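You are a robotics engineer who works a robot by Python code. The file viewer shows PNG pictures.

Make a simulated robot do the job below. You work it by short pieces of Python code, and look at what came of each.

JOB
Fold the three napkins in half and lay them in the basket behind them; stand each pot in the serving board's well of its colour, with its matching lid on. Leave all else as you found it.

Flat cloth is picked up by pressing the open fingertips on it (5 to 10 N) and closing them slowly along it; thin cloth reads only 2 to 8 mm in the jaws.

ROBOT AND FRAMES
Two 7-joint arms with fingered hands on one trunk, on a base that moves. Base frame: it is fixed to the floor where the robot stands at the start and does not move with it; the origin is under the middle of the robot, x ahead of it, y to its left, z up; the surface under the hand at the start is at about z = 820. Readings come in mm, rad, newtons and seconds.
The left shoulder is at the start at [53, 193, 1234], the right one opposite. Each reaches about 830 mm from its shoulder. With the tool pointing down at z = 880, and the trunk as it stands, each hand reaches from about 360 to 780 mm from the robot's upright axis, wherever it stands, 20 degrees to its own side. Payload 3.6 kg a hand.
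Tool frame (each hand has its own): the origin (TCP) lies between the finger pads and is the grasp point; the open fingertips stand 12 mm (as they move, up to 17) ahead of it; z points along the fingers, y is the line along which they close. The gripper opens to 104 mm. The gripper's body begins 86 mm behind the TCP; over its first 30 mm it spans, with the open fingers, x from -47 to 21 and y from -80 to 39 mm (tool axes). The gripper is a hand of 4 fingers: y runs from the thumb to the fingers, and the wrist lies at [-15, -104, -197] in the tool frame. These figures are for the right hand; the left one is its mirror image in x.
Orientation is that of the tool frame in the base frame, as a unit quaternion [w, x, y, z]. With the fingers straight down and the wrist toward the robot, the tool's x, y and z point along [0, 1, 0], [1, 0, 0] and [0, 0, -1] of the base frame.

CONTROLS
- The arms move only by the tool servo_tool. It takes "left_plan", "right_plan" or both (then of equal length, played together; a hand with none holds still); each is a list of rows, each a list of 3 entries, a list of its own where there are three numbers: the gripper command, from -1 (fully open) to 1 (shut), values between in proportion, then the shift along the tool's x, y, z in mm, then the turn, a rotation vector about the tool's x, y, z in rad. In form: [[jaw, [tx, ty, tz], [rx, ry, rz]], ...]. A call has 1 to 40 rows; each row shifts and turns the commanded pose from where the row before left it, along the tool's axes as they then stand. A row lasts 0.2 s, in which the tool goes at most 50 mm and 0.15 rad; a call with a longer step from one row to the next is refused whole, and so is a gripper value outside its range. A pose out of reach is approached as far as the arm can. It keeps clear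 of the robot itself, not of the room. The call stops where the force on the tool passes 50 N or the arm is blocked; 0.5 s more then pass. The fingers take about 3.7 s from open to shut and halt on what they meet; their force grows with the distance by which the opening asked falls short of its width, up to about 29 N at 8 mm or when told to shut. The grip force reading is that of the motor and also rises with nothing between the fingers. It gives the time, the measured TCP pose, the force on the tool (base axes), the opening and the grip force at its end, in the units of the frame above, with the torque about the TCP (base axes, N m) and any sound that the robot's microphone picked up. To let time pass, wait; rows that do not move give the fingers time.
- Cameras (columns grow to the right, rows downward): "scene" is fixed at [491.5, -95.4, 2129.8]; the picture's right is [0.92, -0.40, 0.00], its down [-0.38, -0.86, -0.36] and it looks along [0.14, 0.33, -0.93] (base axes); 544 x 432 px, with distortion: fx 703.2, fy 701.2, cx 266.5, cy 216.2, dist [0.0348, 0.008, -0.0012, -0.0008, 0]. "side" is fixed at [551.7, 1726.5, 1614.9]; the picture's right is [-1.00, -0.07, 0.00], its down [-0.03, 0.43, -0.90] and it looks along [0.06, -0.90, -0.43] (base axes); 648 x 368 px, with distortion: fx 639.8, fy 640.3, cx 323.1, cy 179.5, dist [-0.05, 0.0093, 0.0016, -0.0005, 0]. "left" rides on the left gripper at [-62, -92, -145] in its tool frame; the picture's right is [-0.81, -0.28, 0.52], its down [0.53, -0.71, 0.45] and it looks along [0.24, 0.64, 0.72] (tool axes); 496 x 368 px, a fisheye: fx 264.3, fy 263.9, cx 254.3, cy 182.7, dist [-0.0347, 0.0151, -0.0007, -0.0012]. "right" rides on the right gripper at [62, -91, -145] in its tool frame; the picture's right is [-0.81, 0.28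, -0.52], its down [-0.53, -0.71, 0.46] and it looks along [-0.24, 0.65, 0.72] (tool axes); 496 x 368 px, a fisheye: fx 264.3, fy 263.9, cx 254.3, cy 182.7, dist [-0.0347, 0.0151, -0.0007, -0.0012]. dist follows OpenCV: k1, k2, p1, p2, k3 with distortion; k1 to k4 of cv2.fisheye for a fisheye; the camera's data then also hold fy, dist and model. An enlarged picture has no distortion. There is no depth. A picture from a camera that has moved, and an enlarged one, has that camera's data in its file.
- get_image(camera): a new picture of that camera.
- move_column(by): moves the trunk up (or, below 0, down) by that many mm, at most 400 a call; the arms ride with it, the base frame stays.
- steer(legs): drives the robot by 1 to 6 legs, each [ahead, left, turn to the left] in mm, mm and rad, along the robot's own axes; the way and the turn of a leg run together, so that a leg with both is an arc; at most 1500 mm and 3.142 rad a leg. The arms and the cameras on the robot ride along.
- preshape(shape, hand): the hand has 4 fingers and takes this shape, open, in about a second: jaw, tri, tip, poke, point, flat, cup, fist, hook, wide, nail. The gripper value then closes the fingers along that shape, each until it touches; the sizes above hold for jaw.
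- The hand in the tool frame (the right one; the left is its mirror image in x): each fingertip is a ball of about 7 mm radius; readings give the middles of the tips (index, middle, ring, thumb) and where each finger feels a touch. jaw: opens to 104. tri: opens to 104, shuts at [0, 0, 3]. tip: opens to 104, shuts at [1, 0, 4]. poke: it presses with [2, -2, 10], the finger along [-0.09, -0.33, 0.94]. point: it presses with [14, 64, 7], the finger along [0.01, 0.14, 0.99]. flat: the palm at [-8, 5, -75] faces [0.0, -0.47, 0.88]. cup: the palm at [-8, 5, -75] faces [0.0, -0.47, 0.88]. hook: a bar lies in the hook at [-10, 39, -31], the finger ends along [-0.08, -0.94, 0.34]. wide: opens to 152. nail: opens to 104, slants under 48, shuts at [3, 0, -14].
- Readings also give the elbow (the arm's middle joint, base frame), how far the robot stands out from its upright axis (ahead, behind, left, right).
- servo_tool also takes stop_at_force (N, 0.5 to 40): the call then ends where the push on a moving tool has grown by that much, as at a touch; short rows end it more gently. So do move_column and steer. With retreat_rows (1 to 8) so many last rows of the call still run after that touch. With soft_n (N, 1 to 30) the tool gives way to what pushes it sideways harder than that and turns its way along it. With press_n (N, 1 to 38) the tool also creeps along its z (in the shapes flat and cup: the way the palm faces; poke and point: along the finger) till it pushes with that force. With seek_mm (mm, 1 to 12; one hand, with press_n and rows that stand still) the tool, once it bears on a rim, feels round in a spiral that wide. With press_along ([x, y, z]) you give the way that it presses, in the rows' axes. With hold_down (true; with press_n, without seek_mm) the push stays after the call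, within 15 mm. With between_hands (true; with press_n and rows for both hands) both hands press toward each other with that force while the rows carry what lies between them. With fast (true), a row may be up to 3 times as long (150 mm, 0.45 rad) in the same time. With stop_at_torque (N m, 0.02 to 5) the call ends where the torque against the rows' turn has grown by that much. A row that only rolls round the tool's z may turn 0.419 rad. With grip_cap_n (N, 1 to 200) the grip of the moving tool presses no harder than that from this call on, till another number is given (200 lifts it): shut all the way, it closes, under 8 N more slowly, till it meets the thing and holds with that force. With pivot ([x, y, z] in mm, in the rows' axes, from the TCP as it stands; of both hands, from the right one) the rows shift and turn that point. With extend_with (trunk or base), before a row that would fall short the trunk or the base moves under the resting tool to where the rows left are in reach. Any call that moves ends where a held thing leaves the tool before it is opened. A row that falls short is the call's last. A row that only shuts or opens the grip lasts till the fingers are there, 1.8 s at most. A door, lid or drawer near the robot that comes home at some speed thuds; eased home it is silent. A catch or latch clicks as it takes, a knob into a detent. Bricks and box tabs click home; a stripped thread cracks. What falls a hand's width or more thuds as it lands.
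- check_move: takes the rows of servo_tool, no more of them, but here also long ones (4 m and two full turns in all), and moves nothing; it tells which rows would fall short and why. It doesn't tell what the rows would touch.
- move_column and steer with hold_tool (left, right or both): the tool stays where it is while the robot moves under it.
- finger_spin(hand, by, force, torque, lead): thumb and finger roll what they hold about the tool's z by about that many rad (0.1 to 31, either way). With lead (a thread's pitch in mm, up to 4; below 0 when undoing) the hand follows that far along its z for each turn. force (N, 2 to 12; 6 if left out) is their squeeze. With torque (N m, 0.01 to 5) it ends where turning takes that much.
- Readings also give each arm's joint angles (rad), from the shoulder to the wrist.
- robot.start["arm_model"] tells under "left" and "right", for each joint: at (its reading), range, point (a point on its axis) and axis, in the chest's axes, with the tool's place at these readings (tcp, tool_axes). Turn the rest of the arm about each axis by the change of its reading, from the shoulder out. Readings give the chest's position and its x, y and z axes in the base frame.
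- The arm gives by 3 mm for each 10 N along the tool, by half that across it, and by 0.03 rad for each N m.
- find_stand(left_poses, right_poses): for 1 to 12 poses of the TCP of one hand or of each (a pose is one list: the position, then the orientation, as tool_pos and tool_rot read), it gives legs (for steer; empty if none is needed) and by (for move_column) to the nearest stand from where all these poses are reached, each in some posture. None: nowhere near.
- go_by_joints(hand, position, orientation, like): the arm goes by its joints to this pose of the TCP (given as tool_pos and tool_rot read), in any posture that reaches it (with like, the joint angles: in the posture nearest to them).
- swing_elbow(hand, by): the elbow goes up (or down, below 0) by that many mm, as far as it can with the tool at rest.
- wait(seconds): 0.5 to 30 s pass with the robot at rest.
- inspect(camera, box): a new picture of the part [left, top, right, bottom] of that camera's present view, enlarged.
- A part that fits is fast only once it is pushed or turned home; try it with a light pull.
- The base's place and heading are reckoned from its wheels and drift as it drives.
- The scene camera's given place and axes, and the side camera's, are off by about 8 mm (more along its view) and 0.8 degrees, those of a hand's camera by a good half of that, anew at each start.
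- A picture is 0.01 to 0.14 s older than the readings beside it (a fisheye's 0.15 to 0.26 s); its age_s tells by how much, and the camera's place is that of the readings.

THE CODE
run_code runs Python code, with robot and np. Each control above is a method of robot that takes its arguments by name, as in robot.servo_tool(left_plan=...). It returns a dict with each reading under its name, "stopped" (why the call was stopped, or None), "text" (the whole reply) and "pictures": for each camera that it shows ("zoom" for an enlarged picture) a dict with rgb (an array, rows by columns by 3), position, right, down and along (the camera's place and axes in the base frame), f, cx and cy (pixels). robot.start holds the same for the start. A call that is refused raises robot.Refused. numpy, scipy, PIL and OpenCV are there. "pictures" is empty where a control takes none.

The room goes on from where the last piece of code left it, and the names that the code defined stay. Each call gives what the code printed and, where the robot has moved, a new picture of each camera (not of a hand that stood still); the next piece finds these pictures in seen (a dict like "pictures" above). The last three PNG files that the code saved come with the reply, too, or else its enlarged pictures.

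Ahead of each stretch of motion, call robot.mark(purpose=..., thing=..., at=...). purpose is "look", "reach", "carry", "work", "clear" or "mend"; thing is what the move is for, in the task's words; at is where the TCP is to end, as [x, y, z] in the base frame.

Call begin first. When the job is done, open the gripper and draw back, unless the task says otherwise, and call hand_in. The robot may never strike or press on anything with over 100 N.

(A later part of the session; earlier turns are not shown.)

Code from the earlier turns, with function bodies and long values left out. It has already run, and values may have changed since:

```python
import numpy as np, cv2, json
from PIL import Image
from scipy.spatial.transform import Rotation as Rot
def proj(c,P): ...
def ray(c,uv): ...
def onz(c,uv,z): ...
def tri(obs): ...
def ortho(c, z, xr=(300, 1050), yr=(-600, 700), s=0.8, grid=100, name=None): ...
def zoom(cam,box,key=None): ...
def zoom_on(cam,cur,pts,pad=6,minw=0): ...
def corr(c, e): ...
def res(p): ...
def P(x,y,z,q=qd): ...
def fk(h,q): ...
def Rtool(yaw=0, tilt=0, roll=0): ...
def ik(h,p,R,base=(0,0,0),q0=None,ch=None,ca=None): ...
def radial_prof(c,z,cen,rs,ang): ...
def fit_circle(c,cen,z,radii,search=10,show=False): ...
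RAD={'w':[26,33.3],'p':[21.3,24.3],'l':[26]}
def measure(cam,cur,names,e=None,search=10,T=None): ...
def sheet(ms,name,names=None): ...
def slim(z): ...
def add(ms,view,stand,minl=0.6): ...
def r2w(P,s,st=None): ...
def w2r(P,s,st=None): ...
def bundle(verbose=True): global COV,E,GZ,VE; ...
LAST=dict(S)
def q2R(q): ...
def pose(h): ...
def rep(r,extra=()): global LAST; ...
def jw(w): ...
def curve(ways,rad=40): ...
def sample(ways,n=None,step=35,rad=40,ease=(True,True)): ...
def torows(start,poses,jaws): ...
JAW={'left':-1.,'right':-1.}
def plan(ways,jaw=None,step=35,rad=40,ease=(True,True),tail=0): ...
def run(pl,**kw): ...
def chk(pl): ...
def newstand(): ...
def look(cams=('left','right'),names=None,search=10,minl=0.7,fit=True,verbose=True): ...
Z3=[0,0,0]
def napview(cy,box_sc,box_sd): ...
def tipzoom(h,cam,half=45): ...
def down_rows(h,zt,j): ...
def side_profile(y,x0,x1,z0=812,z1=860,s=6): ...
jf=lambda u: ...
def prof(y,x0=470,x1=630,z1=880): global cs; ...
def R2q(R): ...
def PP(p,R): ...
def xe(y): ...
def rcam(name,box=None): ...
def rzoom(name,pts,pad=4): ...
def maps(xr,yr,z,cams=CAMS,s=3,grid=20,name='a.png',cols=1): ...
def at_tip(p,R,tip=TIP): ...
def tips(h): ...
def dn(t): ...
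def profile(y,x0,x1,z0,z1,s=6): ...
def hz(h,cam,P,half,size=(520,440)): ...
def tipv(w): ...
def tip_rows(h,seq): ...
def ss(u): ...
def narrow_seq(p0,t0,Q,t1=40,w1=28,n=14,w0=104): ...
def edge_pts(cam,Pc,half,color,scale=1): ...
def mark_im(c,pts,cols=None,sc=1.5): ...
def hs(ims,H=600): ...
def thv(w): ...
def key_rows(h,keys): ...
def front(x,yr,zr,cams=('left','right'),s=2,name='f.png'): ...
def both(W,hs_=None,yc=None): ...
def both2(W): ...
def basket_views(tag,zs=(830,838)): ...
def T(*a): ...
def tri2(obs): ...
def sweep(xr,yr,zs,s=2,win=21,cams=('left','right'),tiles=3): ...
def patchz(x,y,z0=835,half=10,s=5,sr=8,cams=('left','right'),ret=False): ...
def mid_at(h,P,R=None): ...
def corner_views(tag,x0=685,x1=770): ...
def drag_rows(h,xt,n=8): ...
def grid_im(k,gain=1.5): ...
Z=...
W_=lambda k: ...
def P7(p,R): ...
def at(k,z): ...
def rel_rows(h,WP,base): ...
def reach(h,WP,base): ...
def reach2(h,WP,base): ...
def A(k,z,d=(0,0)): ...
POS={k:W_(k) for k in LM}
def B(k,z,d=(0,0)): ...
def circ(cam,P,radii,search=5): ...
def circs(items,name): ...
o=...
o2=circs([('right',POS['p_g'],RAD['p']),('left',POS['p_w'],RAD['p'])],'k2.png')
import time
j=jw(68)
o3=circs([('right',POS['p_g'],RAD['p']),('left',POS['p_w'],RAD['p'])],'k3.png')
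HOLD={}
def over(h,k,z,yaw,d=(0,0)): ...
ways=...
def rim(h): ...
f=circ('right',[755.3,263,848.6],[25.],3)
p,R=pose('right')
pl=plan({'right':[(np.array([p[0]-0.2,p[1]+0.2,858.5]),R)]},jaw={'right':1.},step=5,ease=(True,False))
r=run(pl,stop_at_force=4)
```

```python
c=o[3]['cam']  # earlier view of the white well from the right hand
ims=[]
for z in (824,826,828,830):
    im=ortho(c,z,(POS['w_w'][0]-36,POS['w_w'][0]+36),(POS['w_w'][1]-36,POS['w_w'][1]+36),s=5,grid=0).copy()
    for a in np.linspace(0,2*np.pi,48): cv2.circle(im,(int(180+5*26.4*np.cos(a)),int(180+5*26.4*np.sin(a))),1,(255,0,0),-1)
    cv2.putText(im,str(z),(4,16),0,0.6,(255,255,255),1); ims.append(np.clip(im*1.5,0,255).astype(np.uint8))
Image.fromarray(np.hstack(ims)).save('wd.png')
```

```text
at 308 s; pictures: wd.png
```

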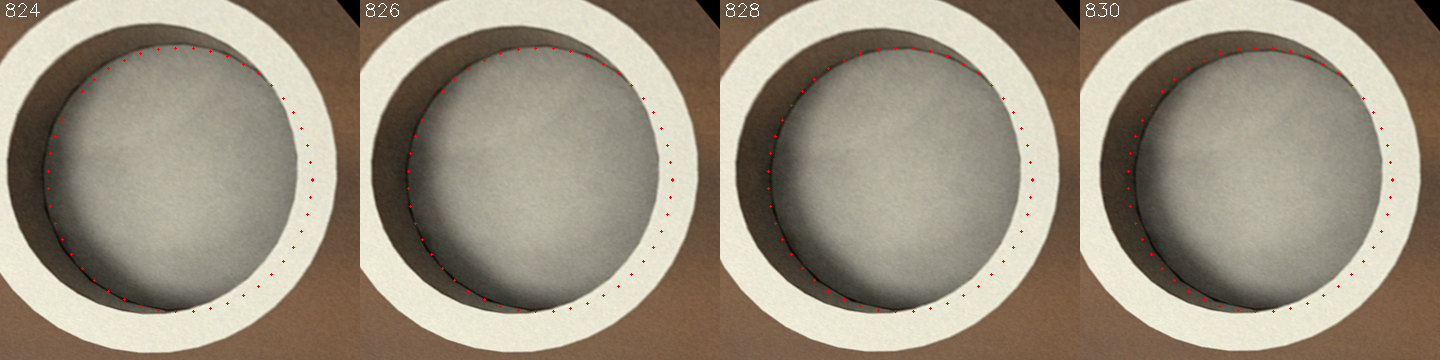

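```python
print(pose('right')[0],pose('left')[0],JAW)
j=jw(68)
robot.mark(purpose='clear',thing='green pot',at=[757,264,905])
r=run({'right_plan':[[j,Z3,Z3]]})
robot.mark(purpose='carry',thing='white pot',at=list(map(float,B('w_w',865))))
pR,RR=pose('right'); pL,RL=pose('left')
ways={'right':[(pR+[0,0,22],RR),(pR+[8,-14,50],Rtool(19,0)),(np.array([840,135,925.]),Rtool(10,0)),(B('p_b',912,(-12,16)),Rtool(2,0)),(B('p_b',893),Rtool(0,0))],
      'left':[(pL+[0,0,25],RL),(pL+[-10,-18,62],Rtool(-2,0)),(np.array([835,350,938.]),Rtool(-10,0)),over('left','w_w',925,-19,(8,10)),over('left','w_w',885,-20)]}
pl=plan(ways,jaw={'right':j,'left':1.},step=30)
r=robot.check_move(**pl); print(len(pl['left_plan']),r['text'][:200])
if 'every row' in r['text']:
    r=run(pl); time.sleep(0.8)
    o5=circs([('left',POS['w_y'],RAD['w']),('left',rim('left'),RAD['p']),('left',POS['w_w'],RAD['w']),('right',POS['p_b'],RAD['p']),('left',POS['w_b'],RAD['w'])],'k5.png')
```

```text
[756.7 263.9 865.3] [908.7 509.9 856.9] {'left': 1.0, 'right': 1.0}
t 309.1 stopped: None | base [234.9, 258.2, 0.017]
  left [908.9, 510.0, 856.9] z [-0.001  0.004 -1.   ] y [ 1.    -0.003 -0.001] F [-0.3, -0.3, 0.8] w 41.7 g 11.7
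  right [756.3, 262.9, 865.2] z [-0.001 -0.004 -1.   ] y [ 0.94   0.341 -0.002] F [-0.3, 0.3, 0.2] w 69.4 g 0.1
   left_mean force [-0.21, -0.27, 0.9]
   left_touch [[-7.7, 22.8, 2.6], [7.9, 22.5, 3.8], None, [-1.4, -25.6, 3.3]]
   right_mean force [-0.28, 0.37, 0.33]
   right joints allow a turn about the tool's z of [1.745, -2.094]
16 every row is in reach
left fingertips at the last pose, as now bent (base frame): [[777.0, 171.0, 881.0], [782.0, 188.0, 881.0], [758.0, 214.0, 950.0], [725.0, 199.0, 882.0]]
right fingertips at the l
t 312.8 stopped: None | base [234.9, 258.2, 0.017]
  left [753.2, 189.3, 884.7] z [-0.002  0.003 -1.   ] y [ 0.94  -0.341 -0.003] F [0.4, -0.5, -0.4] w 41.7 g 12.3
  right [919.8, 19.8, 892.1] z [-0.     0.006 -1.   ] y [1.    0.006 0.   ] F [-0.1, 0.3, 0.3] w 69.7 g 0.0
   left_touch [[-8.1, 22.8, 4.7], [8.3, 22.4, 3.8], None, [-1.5, -25.8, 2.3]]
   left joints allow a turn about the tool's z of [1.92, -1.571]
   right joints allow a turn about the tool's z of [1.222, -0.698]
left [746.7 115.4 843.6] d [0.  0.6] r [26.23 33.34] inl 1.0
left [751.  188.3 899.3] d [-0.6 -0.6] r [21.62 24.65] inl 0.62
left [751.  188.8 843.6] d [-0.1 -0. ] r [26.24 33.32] inl 0.56
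right [919.7  19.1 871.9] d [ 0.3 -0.5] r [21.66 24.7 ] inl 0.76
left [742.3  42.2 844.1] d [-0.7  1. ] r [26.18 33.31] inl 0.95
at 313 s; pictures: scene, right, left, side, k5.png
```

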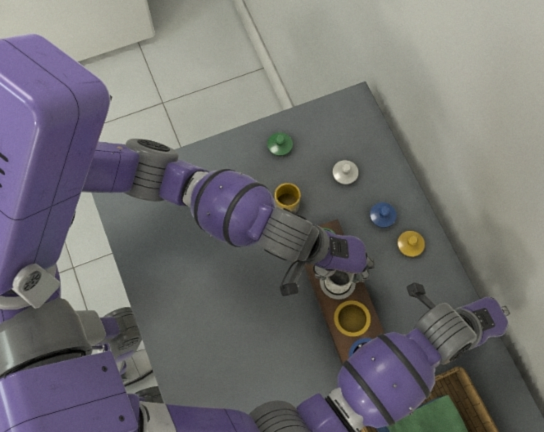

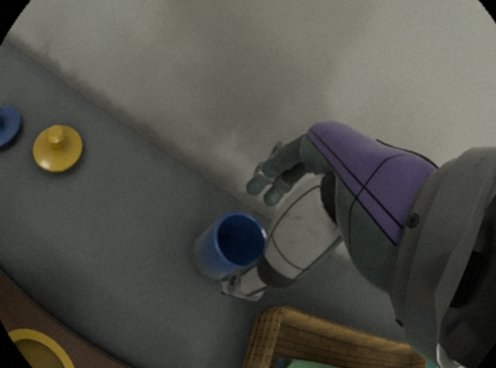

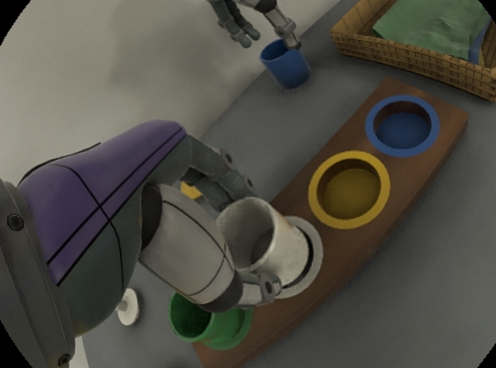

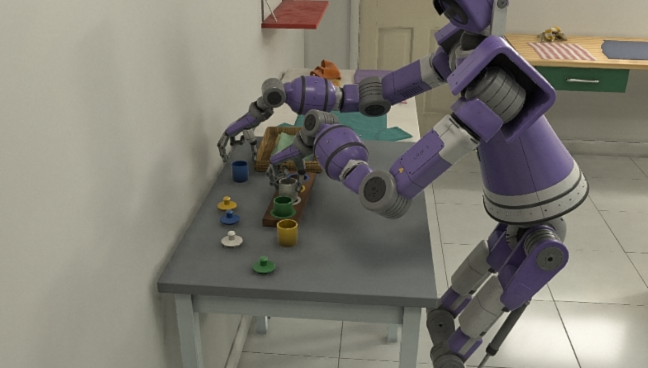

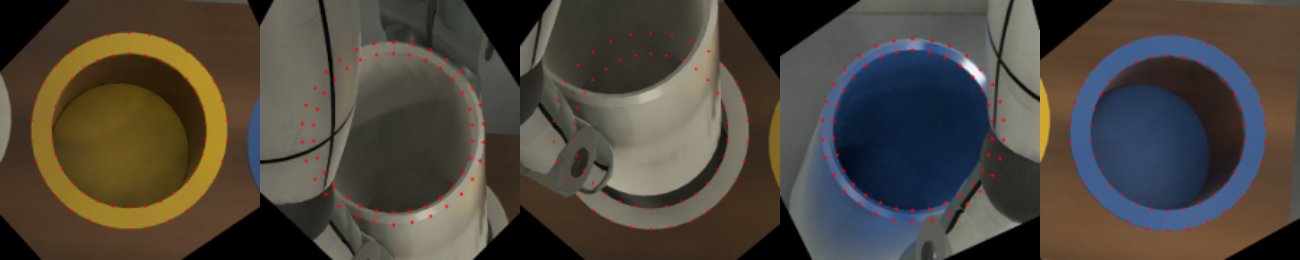

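```python
POS['p_b']=o5[3]['c'].copy(); POS['w_b']=np.array([742.3,41.6,843.6])
def vrows(h,P,ws,j):
    p,R=pose(h); d=np.array(P,float)-p; ws=np.array(ws,float); ws=ws/ws.sum()
    return [[j,list(map(float,R.T@(d*w))),Z3] for w in ws]
robot.mark(purpose='carry',thing='white pot',at=list(map(float,B('w_w',864.5))))
pL,_=pose('left')
r=run({'left_plan':vrows('left',[pL[0],pL[1]+0.4,860],[2,3,3,3,3,3,3,3,2],1.),'right_plan':vrows('right',B('p_b',857,(0.5,0)),[3,5,5,5,5,5,3,0,0],jw(68))},stop_at_force=3)
if pose('left')[0][2]<867:
    robot.mark(purpose='reach',thing='blue pot',at=list(map(float,B('p_b',857))))
    r=run({'left_plan':[[jw(68),Z3,Z3]]*2,'right_plan':[[1.,Z3,Z3]]*2},grip_cap_n=12)
    time.sleep(0.6)
    o6=circs([('right',POS['p_b'],RAD['p']),('left',B('w_w',878.8),RAD['p'])],'k6.png')
```

```text
t 315.4 stopped: stopped in row 9 (left hand): the force on the tool changed by as much as was asked; the commanded pose now lies on the row's line, as far along as the tool got | base [234.9, 258.2, 0.017]
  left [753.7, 188.7, 864.3] z [-0.002  0.003 -1.   ] y [ 0.941 -0.339 -0.003] F [0.4, -0.4, 0.5] w 42.3 g 12.2
  right [919.8, 19.7, 857.4] z [-0.     0.006 -1.   ] y [1.    0.006 0.   ] F [-0.3, 0.2, 0.3] w 69.7 g 0.0
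   left_touch [[-9.0, 22.9, 4.7], [7.6, 21.9, 2.8], None, [-0.4, -24.6, 3.5]]
   left joints allow a turn about the tool's z of [1.745, -1.571]
   right joints allow a turn about the tool's z of [1.047, -0.524]
   stopped in row 9 (left hand) the force on the tool changed by as much as was asked; the commanded pose now lies on the row's line, as far along as the tool got
t 317.4 stopped: None | base [234.9, 258.2, 0.017]
  left [753.7, 188.7, 864.3] z [-0.002  0.003 -1.   ] y [ 0.941 -0.339 -0.003] F [0.2, -0.5, 0.2] w 68.3 g 0.1
  right [919.8, 19.6, 857.4] z [-0.     0.006 -1.   ] y [1.    0.006 0.   ] F [-0.3, 0.5, 0.3] w 40.6 g 12.1
   left_mean force [0.29, -0.53, 0.41]
   right_mean force [-0.26, 0.3, 0.26]
   right_touch [[8.2, 20.5, 3.9], [-7.0, 21.7, 3.9], None, [-1.0, -27.2, 3.2]]
   left joints allow a turn about the tool's z of [1.745, -1.571]
   right joints allow a turn about the tool's z of [1.047, -0.524]
right [917.2  19.1 871.9] d [-2.5 -0. ] r [21.98 25.11] inl 0.62
left [751.5 188.1 878.8] d [ 0.4 -0.7] r [21.79 24.84] inl 0.69
at 317 s; pictures: scene, right, left, side, k6.png
```

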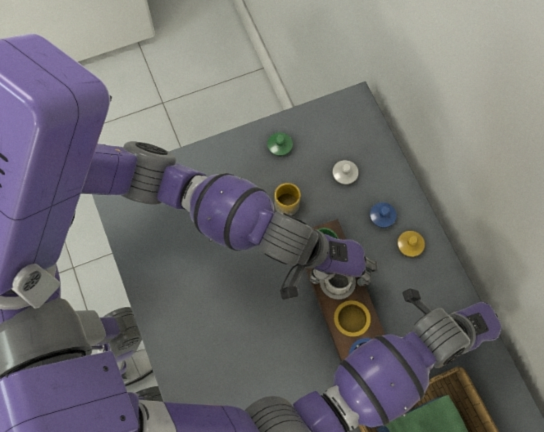

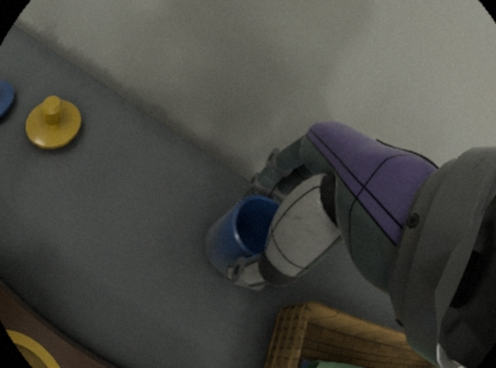

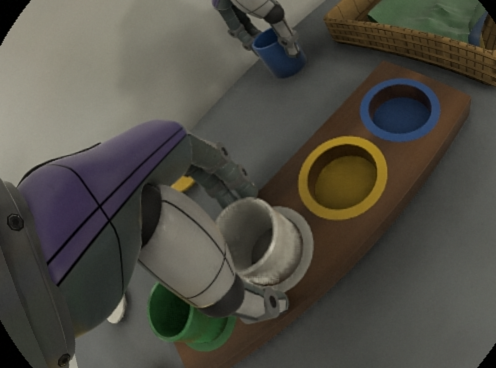

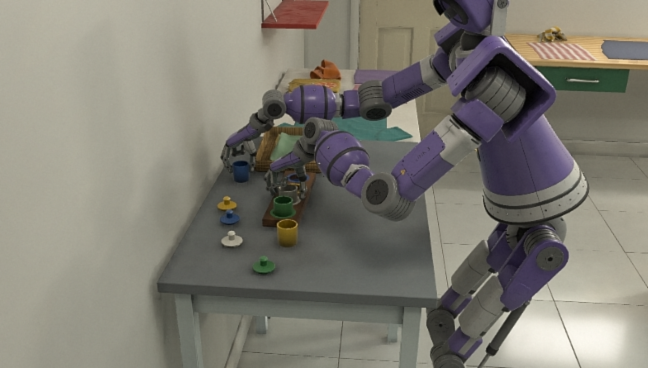

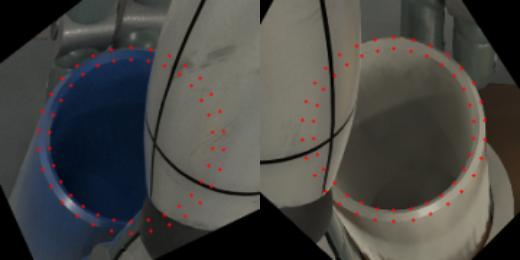

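```python
p,R=pose('right'); HOLD['right']=R.T@(o6[0]['c']-p); print(HOLD)
robot.mark(purpose='carry',thing='blue pot',at=list(map(float,B('w_b',865))))
pR,RR=pose('right'); pL,RL=pose('left'); j=jw(68)
ways={'left':[(pL+[0,0,22],RL),(pL+[-2,14,50],Rtool(-18,0)),(np.array([742,285,920.]),Rtool(-12,0)),(B('p_y',912,(2,-16)),Rtool(-6,0)),(B('p_y',893),Rtool(-5,0))],
      'right':[(pR+[0,0,20],RR),(pR+[-14,2,42],Rtool(0,0)),(np.array([830,32,906.]),Rtool(2,0)),over('right','w_b',902,5,(16,-2)),over('right','w_b',886,5)]}
pl=plan(ways,jaw={'right':1.,'left':j},step=26)
r=robot.check_move(**pl); print(len(pl['left_plan']),r['text'][:200])
if 'every row' in r['text']:
    r=run(pl); time.sleep(0.8)
    o7=circs([('right',POS['w_y'],RAD['w']),('right',rim('right'),RAD['p']),('right',POS['w_b'],RAD['w']),('left',POS['p_y'],RAD['p']),('left',B('w_g',878.8),RAD['p'])],'k7.png')
```

```text
{'right': array([ -0.371,  -2.612, -14.487]), 'left': array([ -0.843,  -1.441, -14.611])}
11 every row is in reach
left fingertips at the last pose, as now bent (base frame): [[769.0, 365.0, 888.0], [771.0, 383.0, 888.0], [724.0, 403.0, 948.0], [687.0, 381.0, 889.0]]
right fingertips at the l
t 320.1 stopped: None | base [234.9, 258.2, 0.017]
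  left [728.7, 377.4, 892.2] z [ 0.003 -0.006 -1.   ] y [ 0.996 -0.092  0.003] F [0.1, -0.6, 0.3] w 68.3 g 0.0
  right [744.8, 41.9, 886.1] z [ 0.003  0.    -1.   ] y [0.997 0.083 0.003] F [-0.1, 0.1, -0.6] w 40.1 g 12.1
   right_touch [[7.3, 21.0, 3.6], [-7.5, 22.0, 3.9], None, [-1.0, -27.8, 2.2]]
   left joints allow a turn about the tool's z of [3.665, -1.571]
   right joints allow a turn about the tool's z of [2.443, -3.316]
right [746.  114.8 843.6] d [-0.7 -0.1] r [26.28 33.42] inl 1.0
right [741.5  41.7 900.6] d [-0.7  0.3] r [21.63 24.68] inl 0.63
right [741.6  41.2 843.6] d [-0.7 -0.4] r [26.22 33.35] inl 0.63
left [728.6 376.9 871.8] d [-0.5 -0.2] r [21.77 24.84] inl 0.88
left [755.3 262.8 878.8] d [-0.1  0.1] r [21.94 25.01] inl 0.96
at 320 s; pictures: scene, right, left, side, k7.png
```

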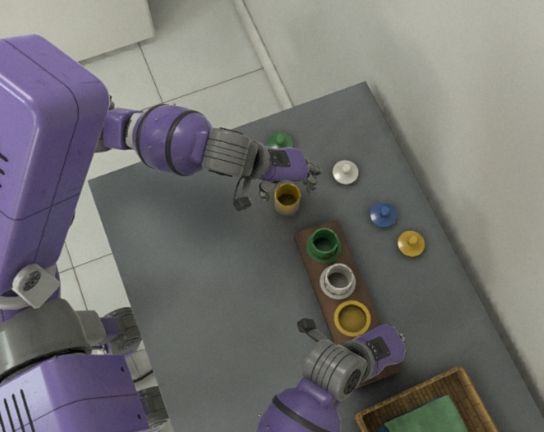

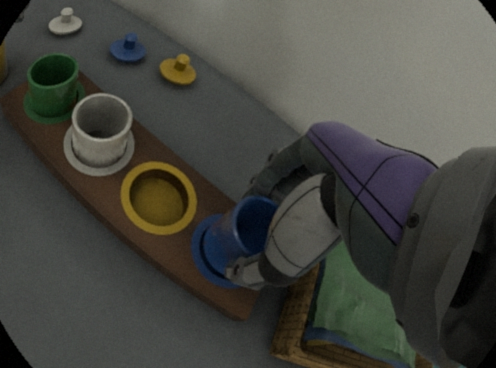

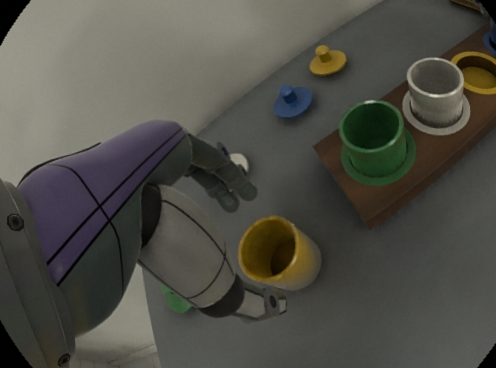

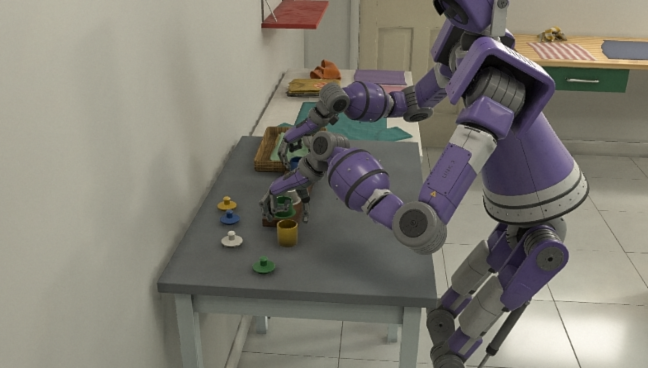

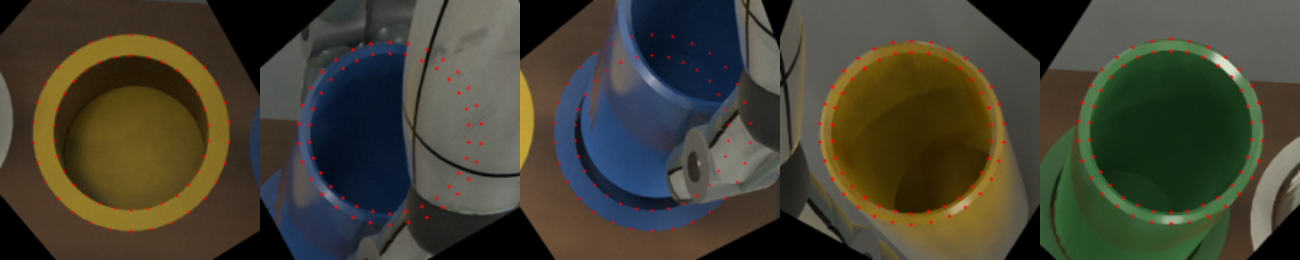

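```python
print(LAST['left_elbow'],LAST['right_elbow'])
POS['p_y']=o7[3]['c'].copy()
pR,_=pose('right')
r=run({'right_plan':vrows('right',[pR[0],pR[1]-0.4,861],[2,3,3,3,3,3,3,3,2],1.),'left_plan':vrows('left',B('p_y',857,(1,0.4)),[3,5,5,5,5,5,3,0,0],jw(68))},stop_at_force=3)
print(LAST['left_elbow'],LAST['right_elbow'])
if pose('right')[0][2]<867.5:
    robot.mark(purpose='reach',thing='yellow pot',at=list(map(float,B('p_y',857))))
    r=run({'right_plan':[[jw(68),Z3,Z3]]*2,'left_plan':[[1.,Z3,Z3]]*2},grip_cap_n=12)
    time.sleep(0.6)
    o8=circs([('left',POS['p_y'],RAD['p']),('right',B('w_b',878.8),RAD['p']),('right',B('w_w',878.8),RAD['p'])],'k8.png')
```

```text
[429.0, 595.0, 996.0] [404.0, -136.0, 1025.0]
t 322.7 stopped: stopped in row 9 (right hand): the force on the tool changed by as much as was asked; the commanded pose now lies on the row's line, as far along as the tool got | base [234.9, 258.2, 0.017]
  left [729.3, 377.5, 856.3] z [ 0.003 -0.006 -1.   ] y [ 0.996 -0.092  0.003] F [0.2, -0.4, 0.4] w 68.3 g 0.1
  right [745.2, 42.4, 865.3] z [ 0.  0. -1.] y [0.996 0.086 0.   ] F [-0.3, 0.5, 0.5] w 40.1 g 12.1
   right_touch [[7.6, 20.9, 4.2], [-7.5, 21.0, 3.9], None, [-1.1, -27.0, 2.7]]
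   left joints allow a turn about the tool's z of [3.491, -1.745]
   right joints allow a turn about the tool's z of [3.491, -3.316]
   stopped in row 9 (right hand) the force on the tool changed by as much as was asked; the commanded pose now lies on the row's line, as far along as the tool got
[417.0, 592.0, 987.0] [399.0, -133.0, 1019.0]
t 324.8 stopped: None | base [234.9, 258.2, 0.017]
  left [729.5, 377.6, 856.4] z [ 0.003 -0.006 -1.   ] y [ 0.996 -0.092  0.003] F [0.1, -0.4, 0.4] w 42.5 g 11.6
  right [745.3, 42.2, 865.2] z [ 0.  0. -1.] y [0.997 0.083 0.   ] F [-0.2, 0.5, 0.3] w 69.0 g 0.0
   left_mean force [0.25, -0.47, 0.44]
   left_touch [[-7.8, 23.3, 3.9], [7.8, 22.5, 3.8], None, [0.0, -25.0, 2.9]]
   right_mean force [-0.18, 0.44, 0.36]
   left joints allow a turn about the tool's z of [3.491, -1.745]
   right joints allow a turn about the tool's z of [3.491, -3.316]
left [727.  377.1 871.8] d [-1.5  0.1] r [21.69 24.75] inl 0.68
right [742.5  41.7 878.8] d [0.2 0.1] r [21.95 25.09] inl 0.64
right [752.3 188.7 878.8] d [ 1.2 -0.1] r [21.96 25.12] inl 0.99
at 325 s; pictures: scene, right, left, side, k8.png
```

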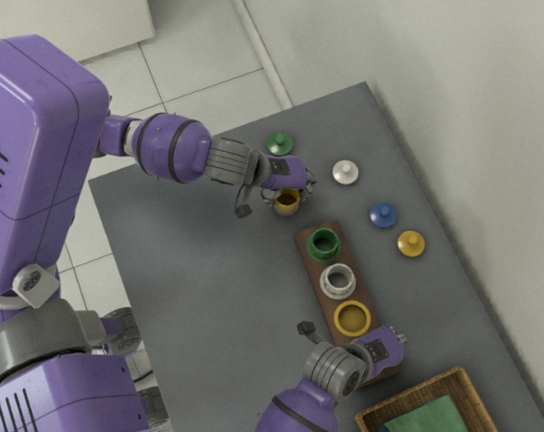

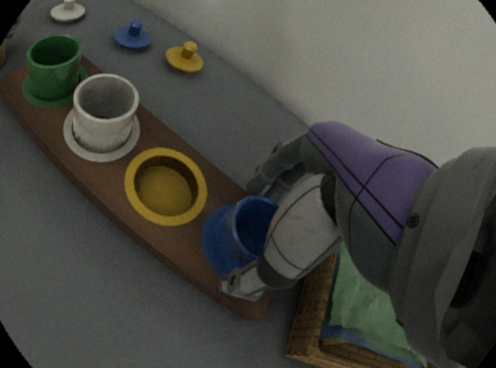

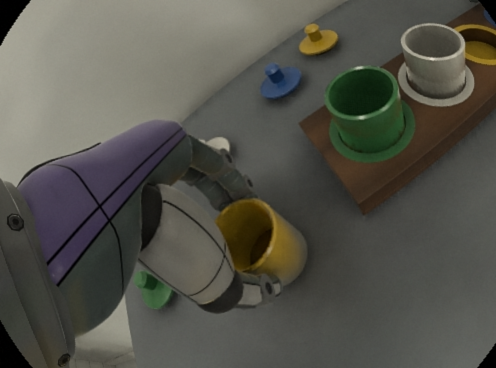

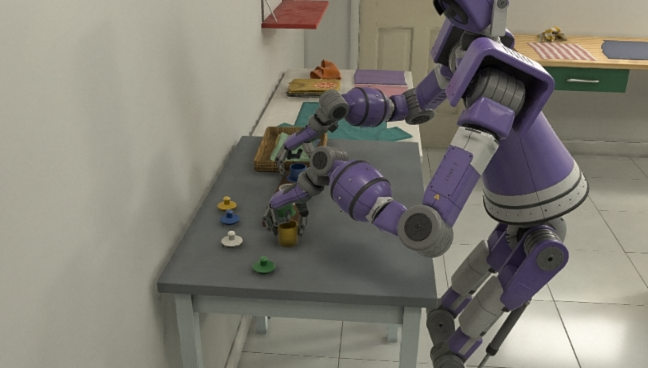

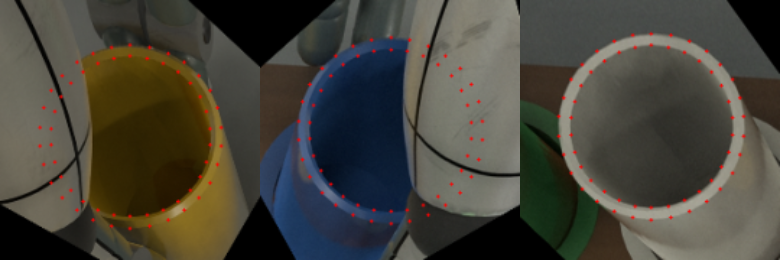

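```python
p,R=pose('left'); HOLD['left']=R.T@(o8[0]['c']-p); print(HOLD)
HL=HOLD['left'].copy(); HOLD['left']=HL+[0,0.8,0]
robot.mark(purpose='carry',thing='yellow pot',at=list(map(float,B('w_y',864))))
pR,RR=pose('right'); pL,RL=pose('left'); j=jw(68)
ways={'right':[(pR+[0,0,22],RR),(pR+[2,-12,50],Rtool(5,0)),(np.array([765,-25,932.]),Rtool(5,0)),(np.array([780,-55,935.]),Rtool(5,0)),(np.array([785,-65,935.]),Rtool(5,0))],
      'left':[(pL+[0,0,28],RL),(pL+[0,-22,68],Rtool(-7,0)),(np.array([738,245,938.]),Rtool(-15,0)),over('left','w_y',930,-21,(0,18)),over('left','w_y',885,-22)]}
pl=plan(ways,jaw={'left':1.,'right':lambda u: j if u<2 else jw(38)},step=28)
print([round(x[0],2) for x in pl['right_plan']])
r=robot.check_move(**pl); print(len(pl['left_plan']),r['text'][:250])
```

```text
{'right': array([ -0.371,  -2.612, -14.487]), 'left': array([ -0.824,  -2.347, -15.429])}
[-0.31, -0.31, -0.31, -0.31, -0.31, 0.27, 0.27, 0.27, 0.27, 0.27, 0.27, 0.27, 0.27, 0.27]
14 every row is in reach
left fingertips at the last pose, as now bent (base frame): [[770.0, 96.0, 881.0], [776.0, 113.0, 881.0], [751.0, 141.0, 948.0], [719.0, 127.0, 882.0]]
right fingertips at the last pose, as now bent (base frame): [[825.0, -52.0,
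at 325 s; pictures: scene, side
```

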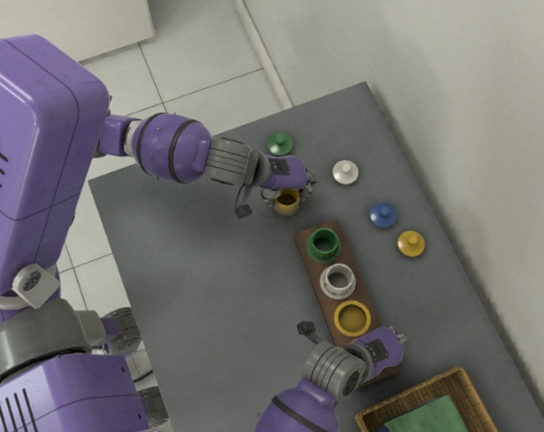

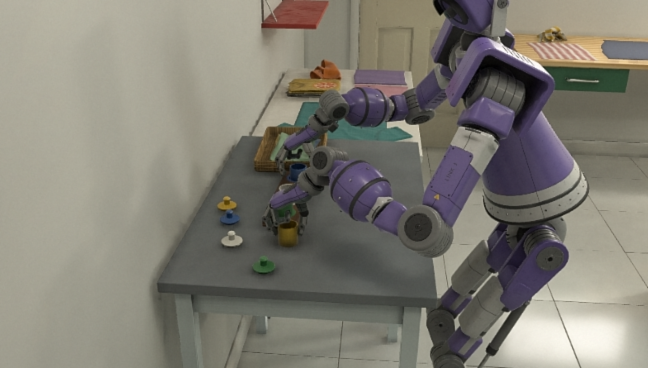

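```python
def path_of(h,rows):
    p,R=pose(h); out=[]
    for j_,t,w in rows:
        p=p+R@np.array(t); R=R@Rot.from_rotvec(w).as_matrix(); out.append((p.copy(),R.copy()))
    return out
ok=True
for p,R in path_of('left',pl['left_plan']):
    c=[np.hypot(*(p[:2]-POS[k][:2]))-50 for k in ('w_g','w_w')]; zb=p[2]-37-879
    print(p.round(0),np.round(c),round(zb)); ok&=(min(c)>8 or zb>6)
if ok:
    r=run(pl); time.sleep(0.8)
    zb=pose('left')[0][2]-36.4
    o9=circs([('left',B('w_b',878.8),RAD['p']),('left',rim('left'),RAD['p']),('left',POS['w_y'],RAD['w']),('left',B('w_y',zb),[24.5]),('right',POS['w_y'],RAD['w']),('right',rim('left'),RAD['p'])],'k9.png')
```

```text
[730. 377. 866.] [ 68. 140.] -50
[729. 374. 885.] [ 65. 137.] -31
[730. 363. 910.] [ 53. 125.] -6
[731. 340. 924.] [ 31. 102.] 8
[733. 313. 930.] [ 5. 75.] 14
[735. 286. 933.] [-19.  48.] 17
[737. 258. 935.] [-31.  21.] 19
[739. 231. 936.] [-14.  -6.] 20
[742. 204. 935.] [ 11. -33.] 19
[744. 176. 933.] [ 37. -36.] 17
[747. 150. 927.] [ 63. -11.] 11
[748. 128. 911.] [85. 11.] -5
[748. 119. 894.] [94. 20.] -22
[748. 115. 885.] [98. 24.] -31
t 328.1 stopped: None | base [234.9, 258.2, 0.017]
  left [748.0, 114.9, 884.8] z [ 0.002 -0.003 -1.   ] y [ 0.928 -0.373  0.003] F [0.3, -0.8, -0.3] w 41.8 g 11.7
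  right [784.8, -64.8, 935.4] z [ 0.  0. -1.] y [0.996 0.092 0.   ] F [-0.3, 0.5, 0.5] w 37.6 g 0.0
   left_touch [[-8.4, 22.7, 3.8], [8.2, 23.2, 3.6], None, [0.4, -24.4, 2.6]]
   left joints allow a turn about the tool's z of [1.571, -1.047]
   right joints allow a turn about the tool's z of [1.396, -1.745]
left [741.5  42.1 878.8] d [-0.8  0.5] r [21.8  24.86] inl 0.96
left [744.8 114.1 900.2] d [-1.4 -0.6] r [21.52 24.55] inl 0.64
left [746.8 114.2 843.6] d [ 0.1 -0.7] r [26.21 33.29] inl 0.63
left [743.7 113.2 848.4] d [-3.  -1.7] r [25.07] inl 0.61
right [747.5 114.  843.6] d [ 0.8 -0.9] r [26.35 33.59] inl 0.66
right [746.4 114.8 900.2] d [0.2 0. ] r [22.2  25.39] inl 0.78
at 328 s; pictures: scene, right, left, side, k9.png
```

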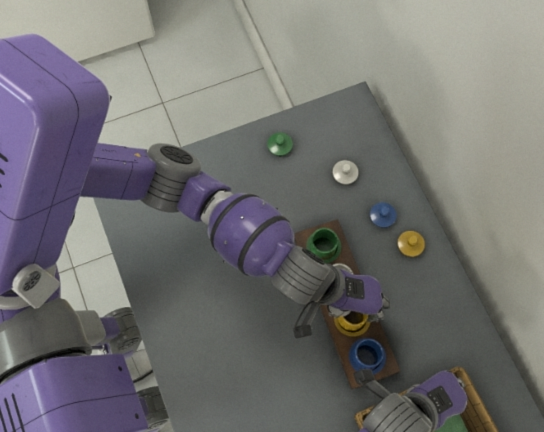

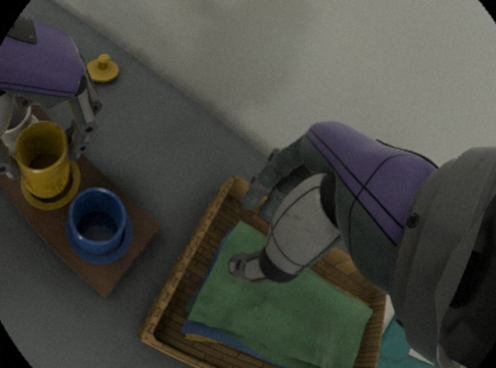

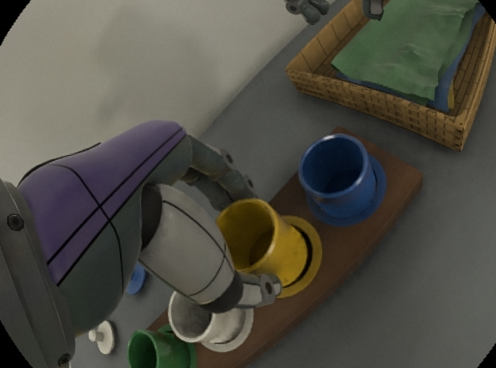

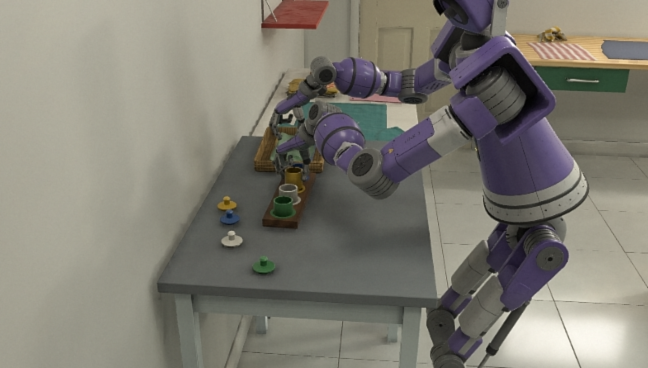

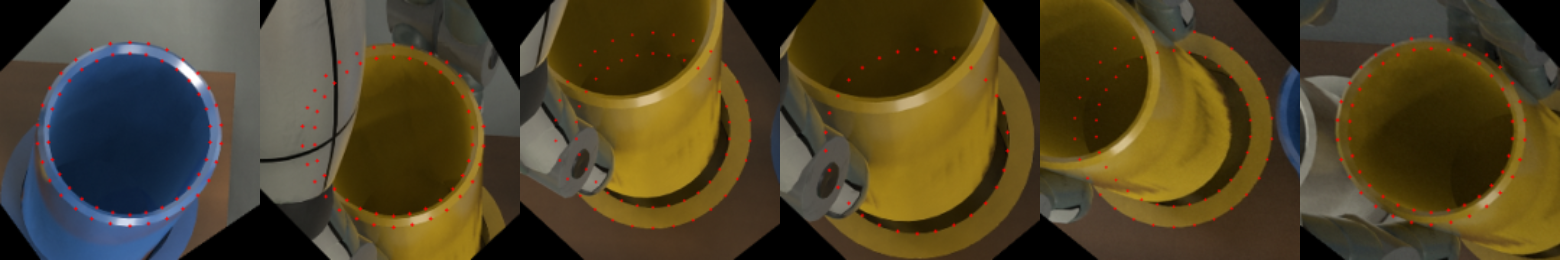

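```python
def overlay(cam,circles,P,half=40,gain=1.5,size=640):
    c=rzoom(cam,[np.array(P)+[a*half,b*half,0] for a in(-1,1) for b in(-1,1)],pad=0)
    k=size/c['rgb'].shape[1]; im=np.clip(cv2.resize(c['rgb'],None,fx=k,fy=k,interpolation=cv2.INTER_CUBIC)*gain,0,255).astype(np.uint8)
    for Q,r_,col in circles:
        a=np.linspace(0,2*np.pi,60,endpoint=False); uv=(proj(c,np.array(Q)+np.stack([r_*np.cos(a),r_*np.sin(a),0*a],-1))+.5)*k-.5
        for u,v in uv: cv2.circle(im,(int(round(u)),int(round(v))),1,col,-1)
    return im
ims=[]
for cam,wc in (('left',o9[2]['c']),('right',o9[4]['c'])):
    ims.append(overlay(cam,[(wc,26.4,(255,0,0)),([wc[0],wc[1],zb],25,(0,0,255)),([wc[0],wc[1],zb+51],25,(0,255,255))],[wc[0],wc[1],zb+8],half=36))
Image.fromarray(np.hstack(ims)).save('ov1.png')
```

```text
at 328 s; pictures: ov1.png
```

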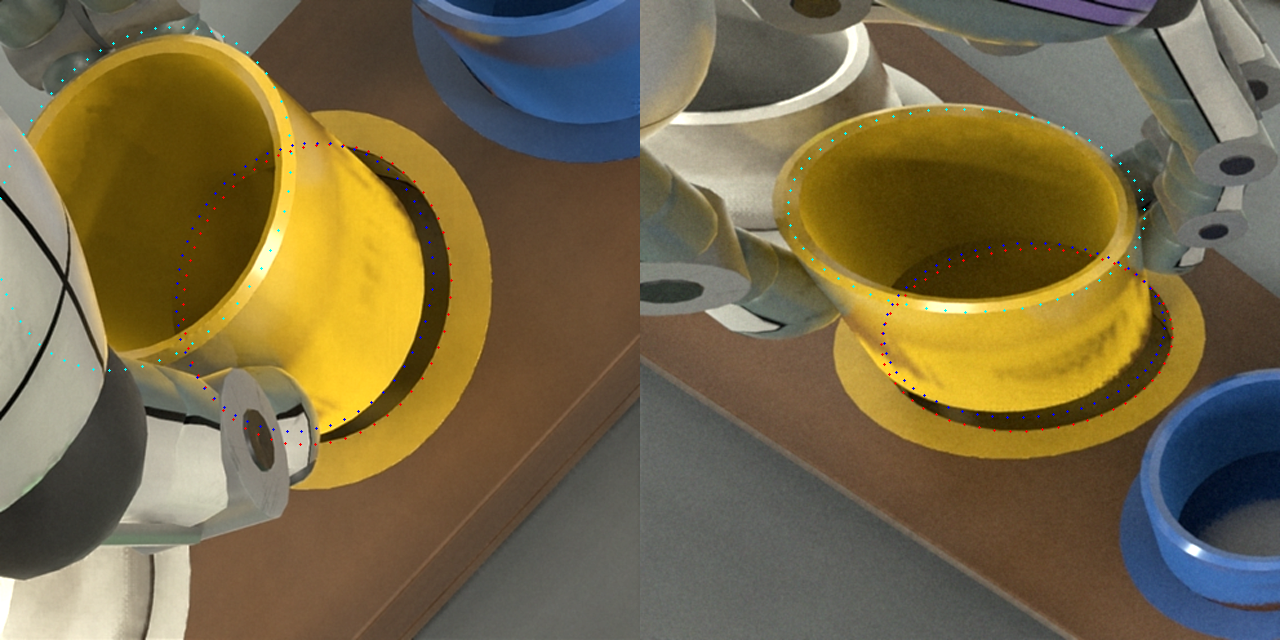

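```python
pL,RL=pose('left')
rows=[[1.,list(map(float,RL.T@np.array([1.3,-0.5,-1.5]))),Z3]]+[[1.,list(map(float,RL.T@np.array([0,0,-d]))),Z3] for d in (2.5,3,3,3,3,3,3,2.5)]
r=run({'left_plan':rows},stop_at_force=3)
if pose('left')[0][2]<866.5:
    robot.mark(purpose='clear',thing='yellow pot',at=[749,114,905])
    r=run({'left_plan':[[jw(66),Z3,Z3]]})
ims=[]
for k in ('l_g','l_w'):
    c=rzoom('side',[[POS[k][0]+a,POS[k][1],z] for a in(-35,35) for z in (812,865)],pad=0); Z[k]=c; ims.append(grid_im(k,1.3)[:380])
Image.fromarray(np.hstack(ims)).save('lids1.png')
```

```text
t 330.6 stopped: stopped in row 9 (left hand): the force on the tool changed by as much as was asked; the commanded pose now lies on the row's line, as far along as the tool got | base [234.9, 258.2, 0.017]
  left [749.7, 113.8, 864.4] z [ 0.003 -0.005 -1.   ] y [ 0.928 -0.373  0.005] F [0.1, -0.4, 1.1] w 41.8 g 11.8
  right [784.6, -64.6, 935.4] z [ 0.  0. -1.] y [0.996 0.092 0.   ] F [-0.3, 0.4, 0.2] w 37.6 g 0.1
   left_touch [[-8.2, 22.9, 3.5], [8.4, 22.4, 3.5], None, [1.3, -26.4, 3.5]]
   left joints allow a turn about the tool's z of [1.571, -1.047]
   stopped in row 9 (left hand) the force on the tool changed by as much as was asked; the commanded pose now lies on the row's line, as far along as the tool got
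t 332.1 stopped: None | base [234.9, 258.2, 0.017]
  left [748.9, 114.3, 864.2] z [ 0.002 -0.003 -1.   ] y [ 0.928 -0.373  0.003] F [0.3, -0.6, 0.2] w 65.6 g 0.1
  right [784.7, -64.7, 935.5] z [ 0.  0. -1.] y [0.996 0.092 0.   ] F [-0.3, 0.4, 0.2] w 37.6 g 0.0
   left_mean force [0.16, -0.44, 0.49]
   right_mean force [-0.29, 0.42, 0.22]
   left joints allow a turn about the tool's z of [1.571, -1.047]
at 332 s; pictures: scene, left, side, lids1.png
```

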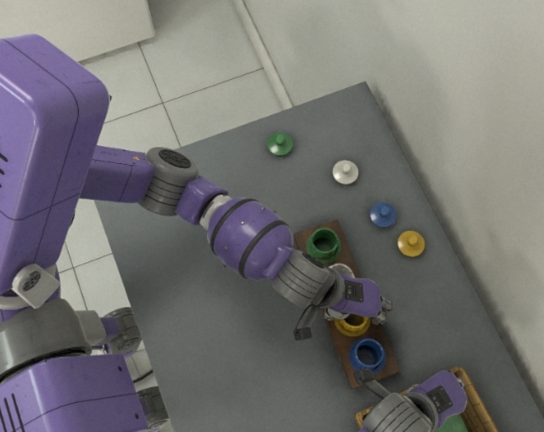

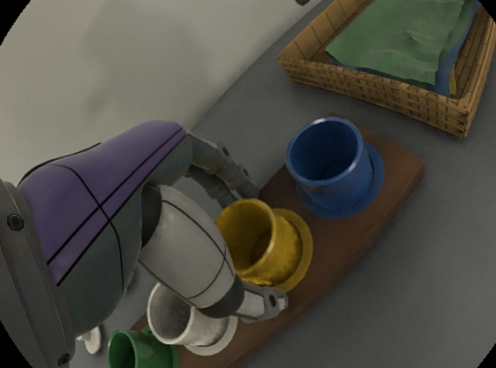

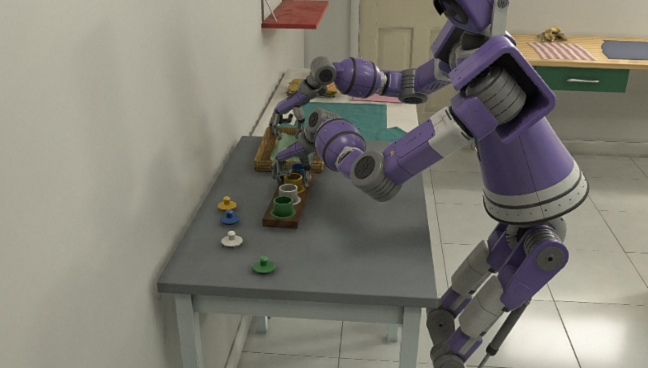

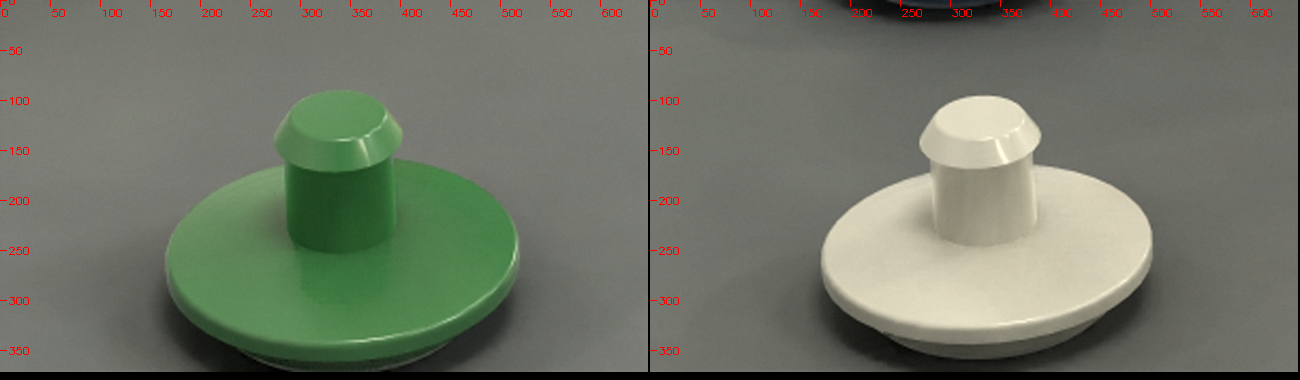

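```python
def plan2(ways,jaw,lag,step=30):
    pl={}
    for h in ways: pl.update(plan({h:ways[h]},jaw={h:jaw[h]},step=step))
    for h in ways: pl[h+'_plan']=[[JAW[h],Z3,Z3]]*lag.get(h,0)+pl[h+'_plan']
    n=max(len(v) for v in pl.values())
    for k in pl: pl[k]=pl[k]+[[pl[k][-1][0],Z3,Z3]]*(n-len(pl[k]))
    return pl
def show_sep(pl):
    print([int(np.linalg.norm(a[0]-b[0])) for a,b in zip(path_of('left',pl['left_plan']),path_of('right',pl['right_plan']))])
robot.mark(purpose='reach',thing='green lid and blue lid',at=list(map(float,B('l_b',848.5))))
pL,RL=pose('left'); j=jw(40)
ways={'left':[(pL+[0,0,24],RL),(pL+[0,16,52],Rtool(-20,0)),(np.array([757,300,918.]),Rtool(-10,0)),(B('l_g',900,(-2,-25)),Rtool(0,0)),(B('l_g',874),Rtool(0,0))],
      'right':[(np.array([835,100,930.]),Rtool(10,0)),(B('l_b',900,(-8,-25)),Rtool(17,0)),(B('l_b',874),Rtool(18,0))]}
j0=JAW['left']
pl=plan2(ways,{'left':lambda u:j0 if u<2 else j,'right':jw(38)},{'right':4},step=34); show_sep(pl)
r=robot.check_move(**pl); print(len(pl['left_plan']),r['text'][:250])
if 'every row' in r['text']:
    r=run(pl); time.sleep(0.8)
    o10=circs([('left',POS['l_g'],RAD['l']),('right',POS['l_b'],RAD['l']),('left',POS['l_w'],RAD['l']),('right',POS['l_w'],RAD['l'])],'k10.png')
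    Image.fromarray(np.hstack([overlay(h,[(B(k,829.4),26,(255,0,0)),(B(k,850.5),9.45,(0,0,255)),(B(k,854.3),7,(0,255,255))],B(k,838),half=30) for h,k in (('left','l_g'),('right','l_b'))])).save('ov2.png')
```

```text
[192, 192, 215, 247, 269, 280, 282, 284, 286, 289, 292, 296, 299, 291, 275, 260, 254]
17 every row is in reach
left fingertips at the last pose, as now bent (base frame): [[809.0, 494.0, 871.0], [809.0, 511.0, 871.0], [762.0, 527.0, 932.0], [728.0, 503.0, 872.0]]
right fingertips at the last pose, as now bent (base frame): [[916.0, 299.0
t 336.1 stopped: None | base [234.9, 258.2, 0.017]
  left [768.9, 503.1, 875.2] z [ 0.     0.008 -1.   ] y [ 1.    -0.003 -0.   ] F [0.3, -0.6, 0.4] w 40.3 g 0.0
  right [893.5, 282.2, 873.9] z [ 0.003 -0.002 -1.   ] y [0.952 0.306 0.002] F [-0.2, 0.4, 0.2] w 37.6 g 0.0
   left joints allow a turn about the tool's z of [2.269, -2.793]
   right joints allow a turn about the tool's z of [0.873, -0.698]
left [766.1 502.4 829.4] d [-1.2 -0.3] r [26.25] inl 0.82
right [894.3 281.5 829.4] d [ 0.1 -0.3] r [25.73] inl 0.71
left [863.8 394.  829.4] d [-0.7 -0. ] r [25.88] inl 0.75
right [864.1 393.2 829.4] d [-0.4 -0.8] r [26.22] inl 0.98
at 336 s; pictures: scene, right, left, side, k10.png, ov2.png
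```

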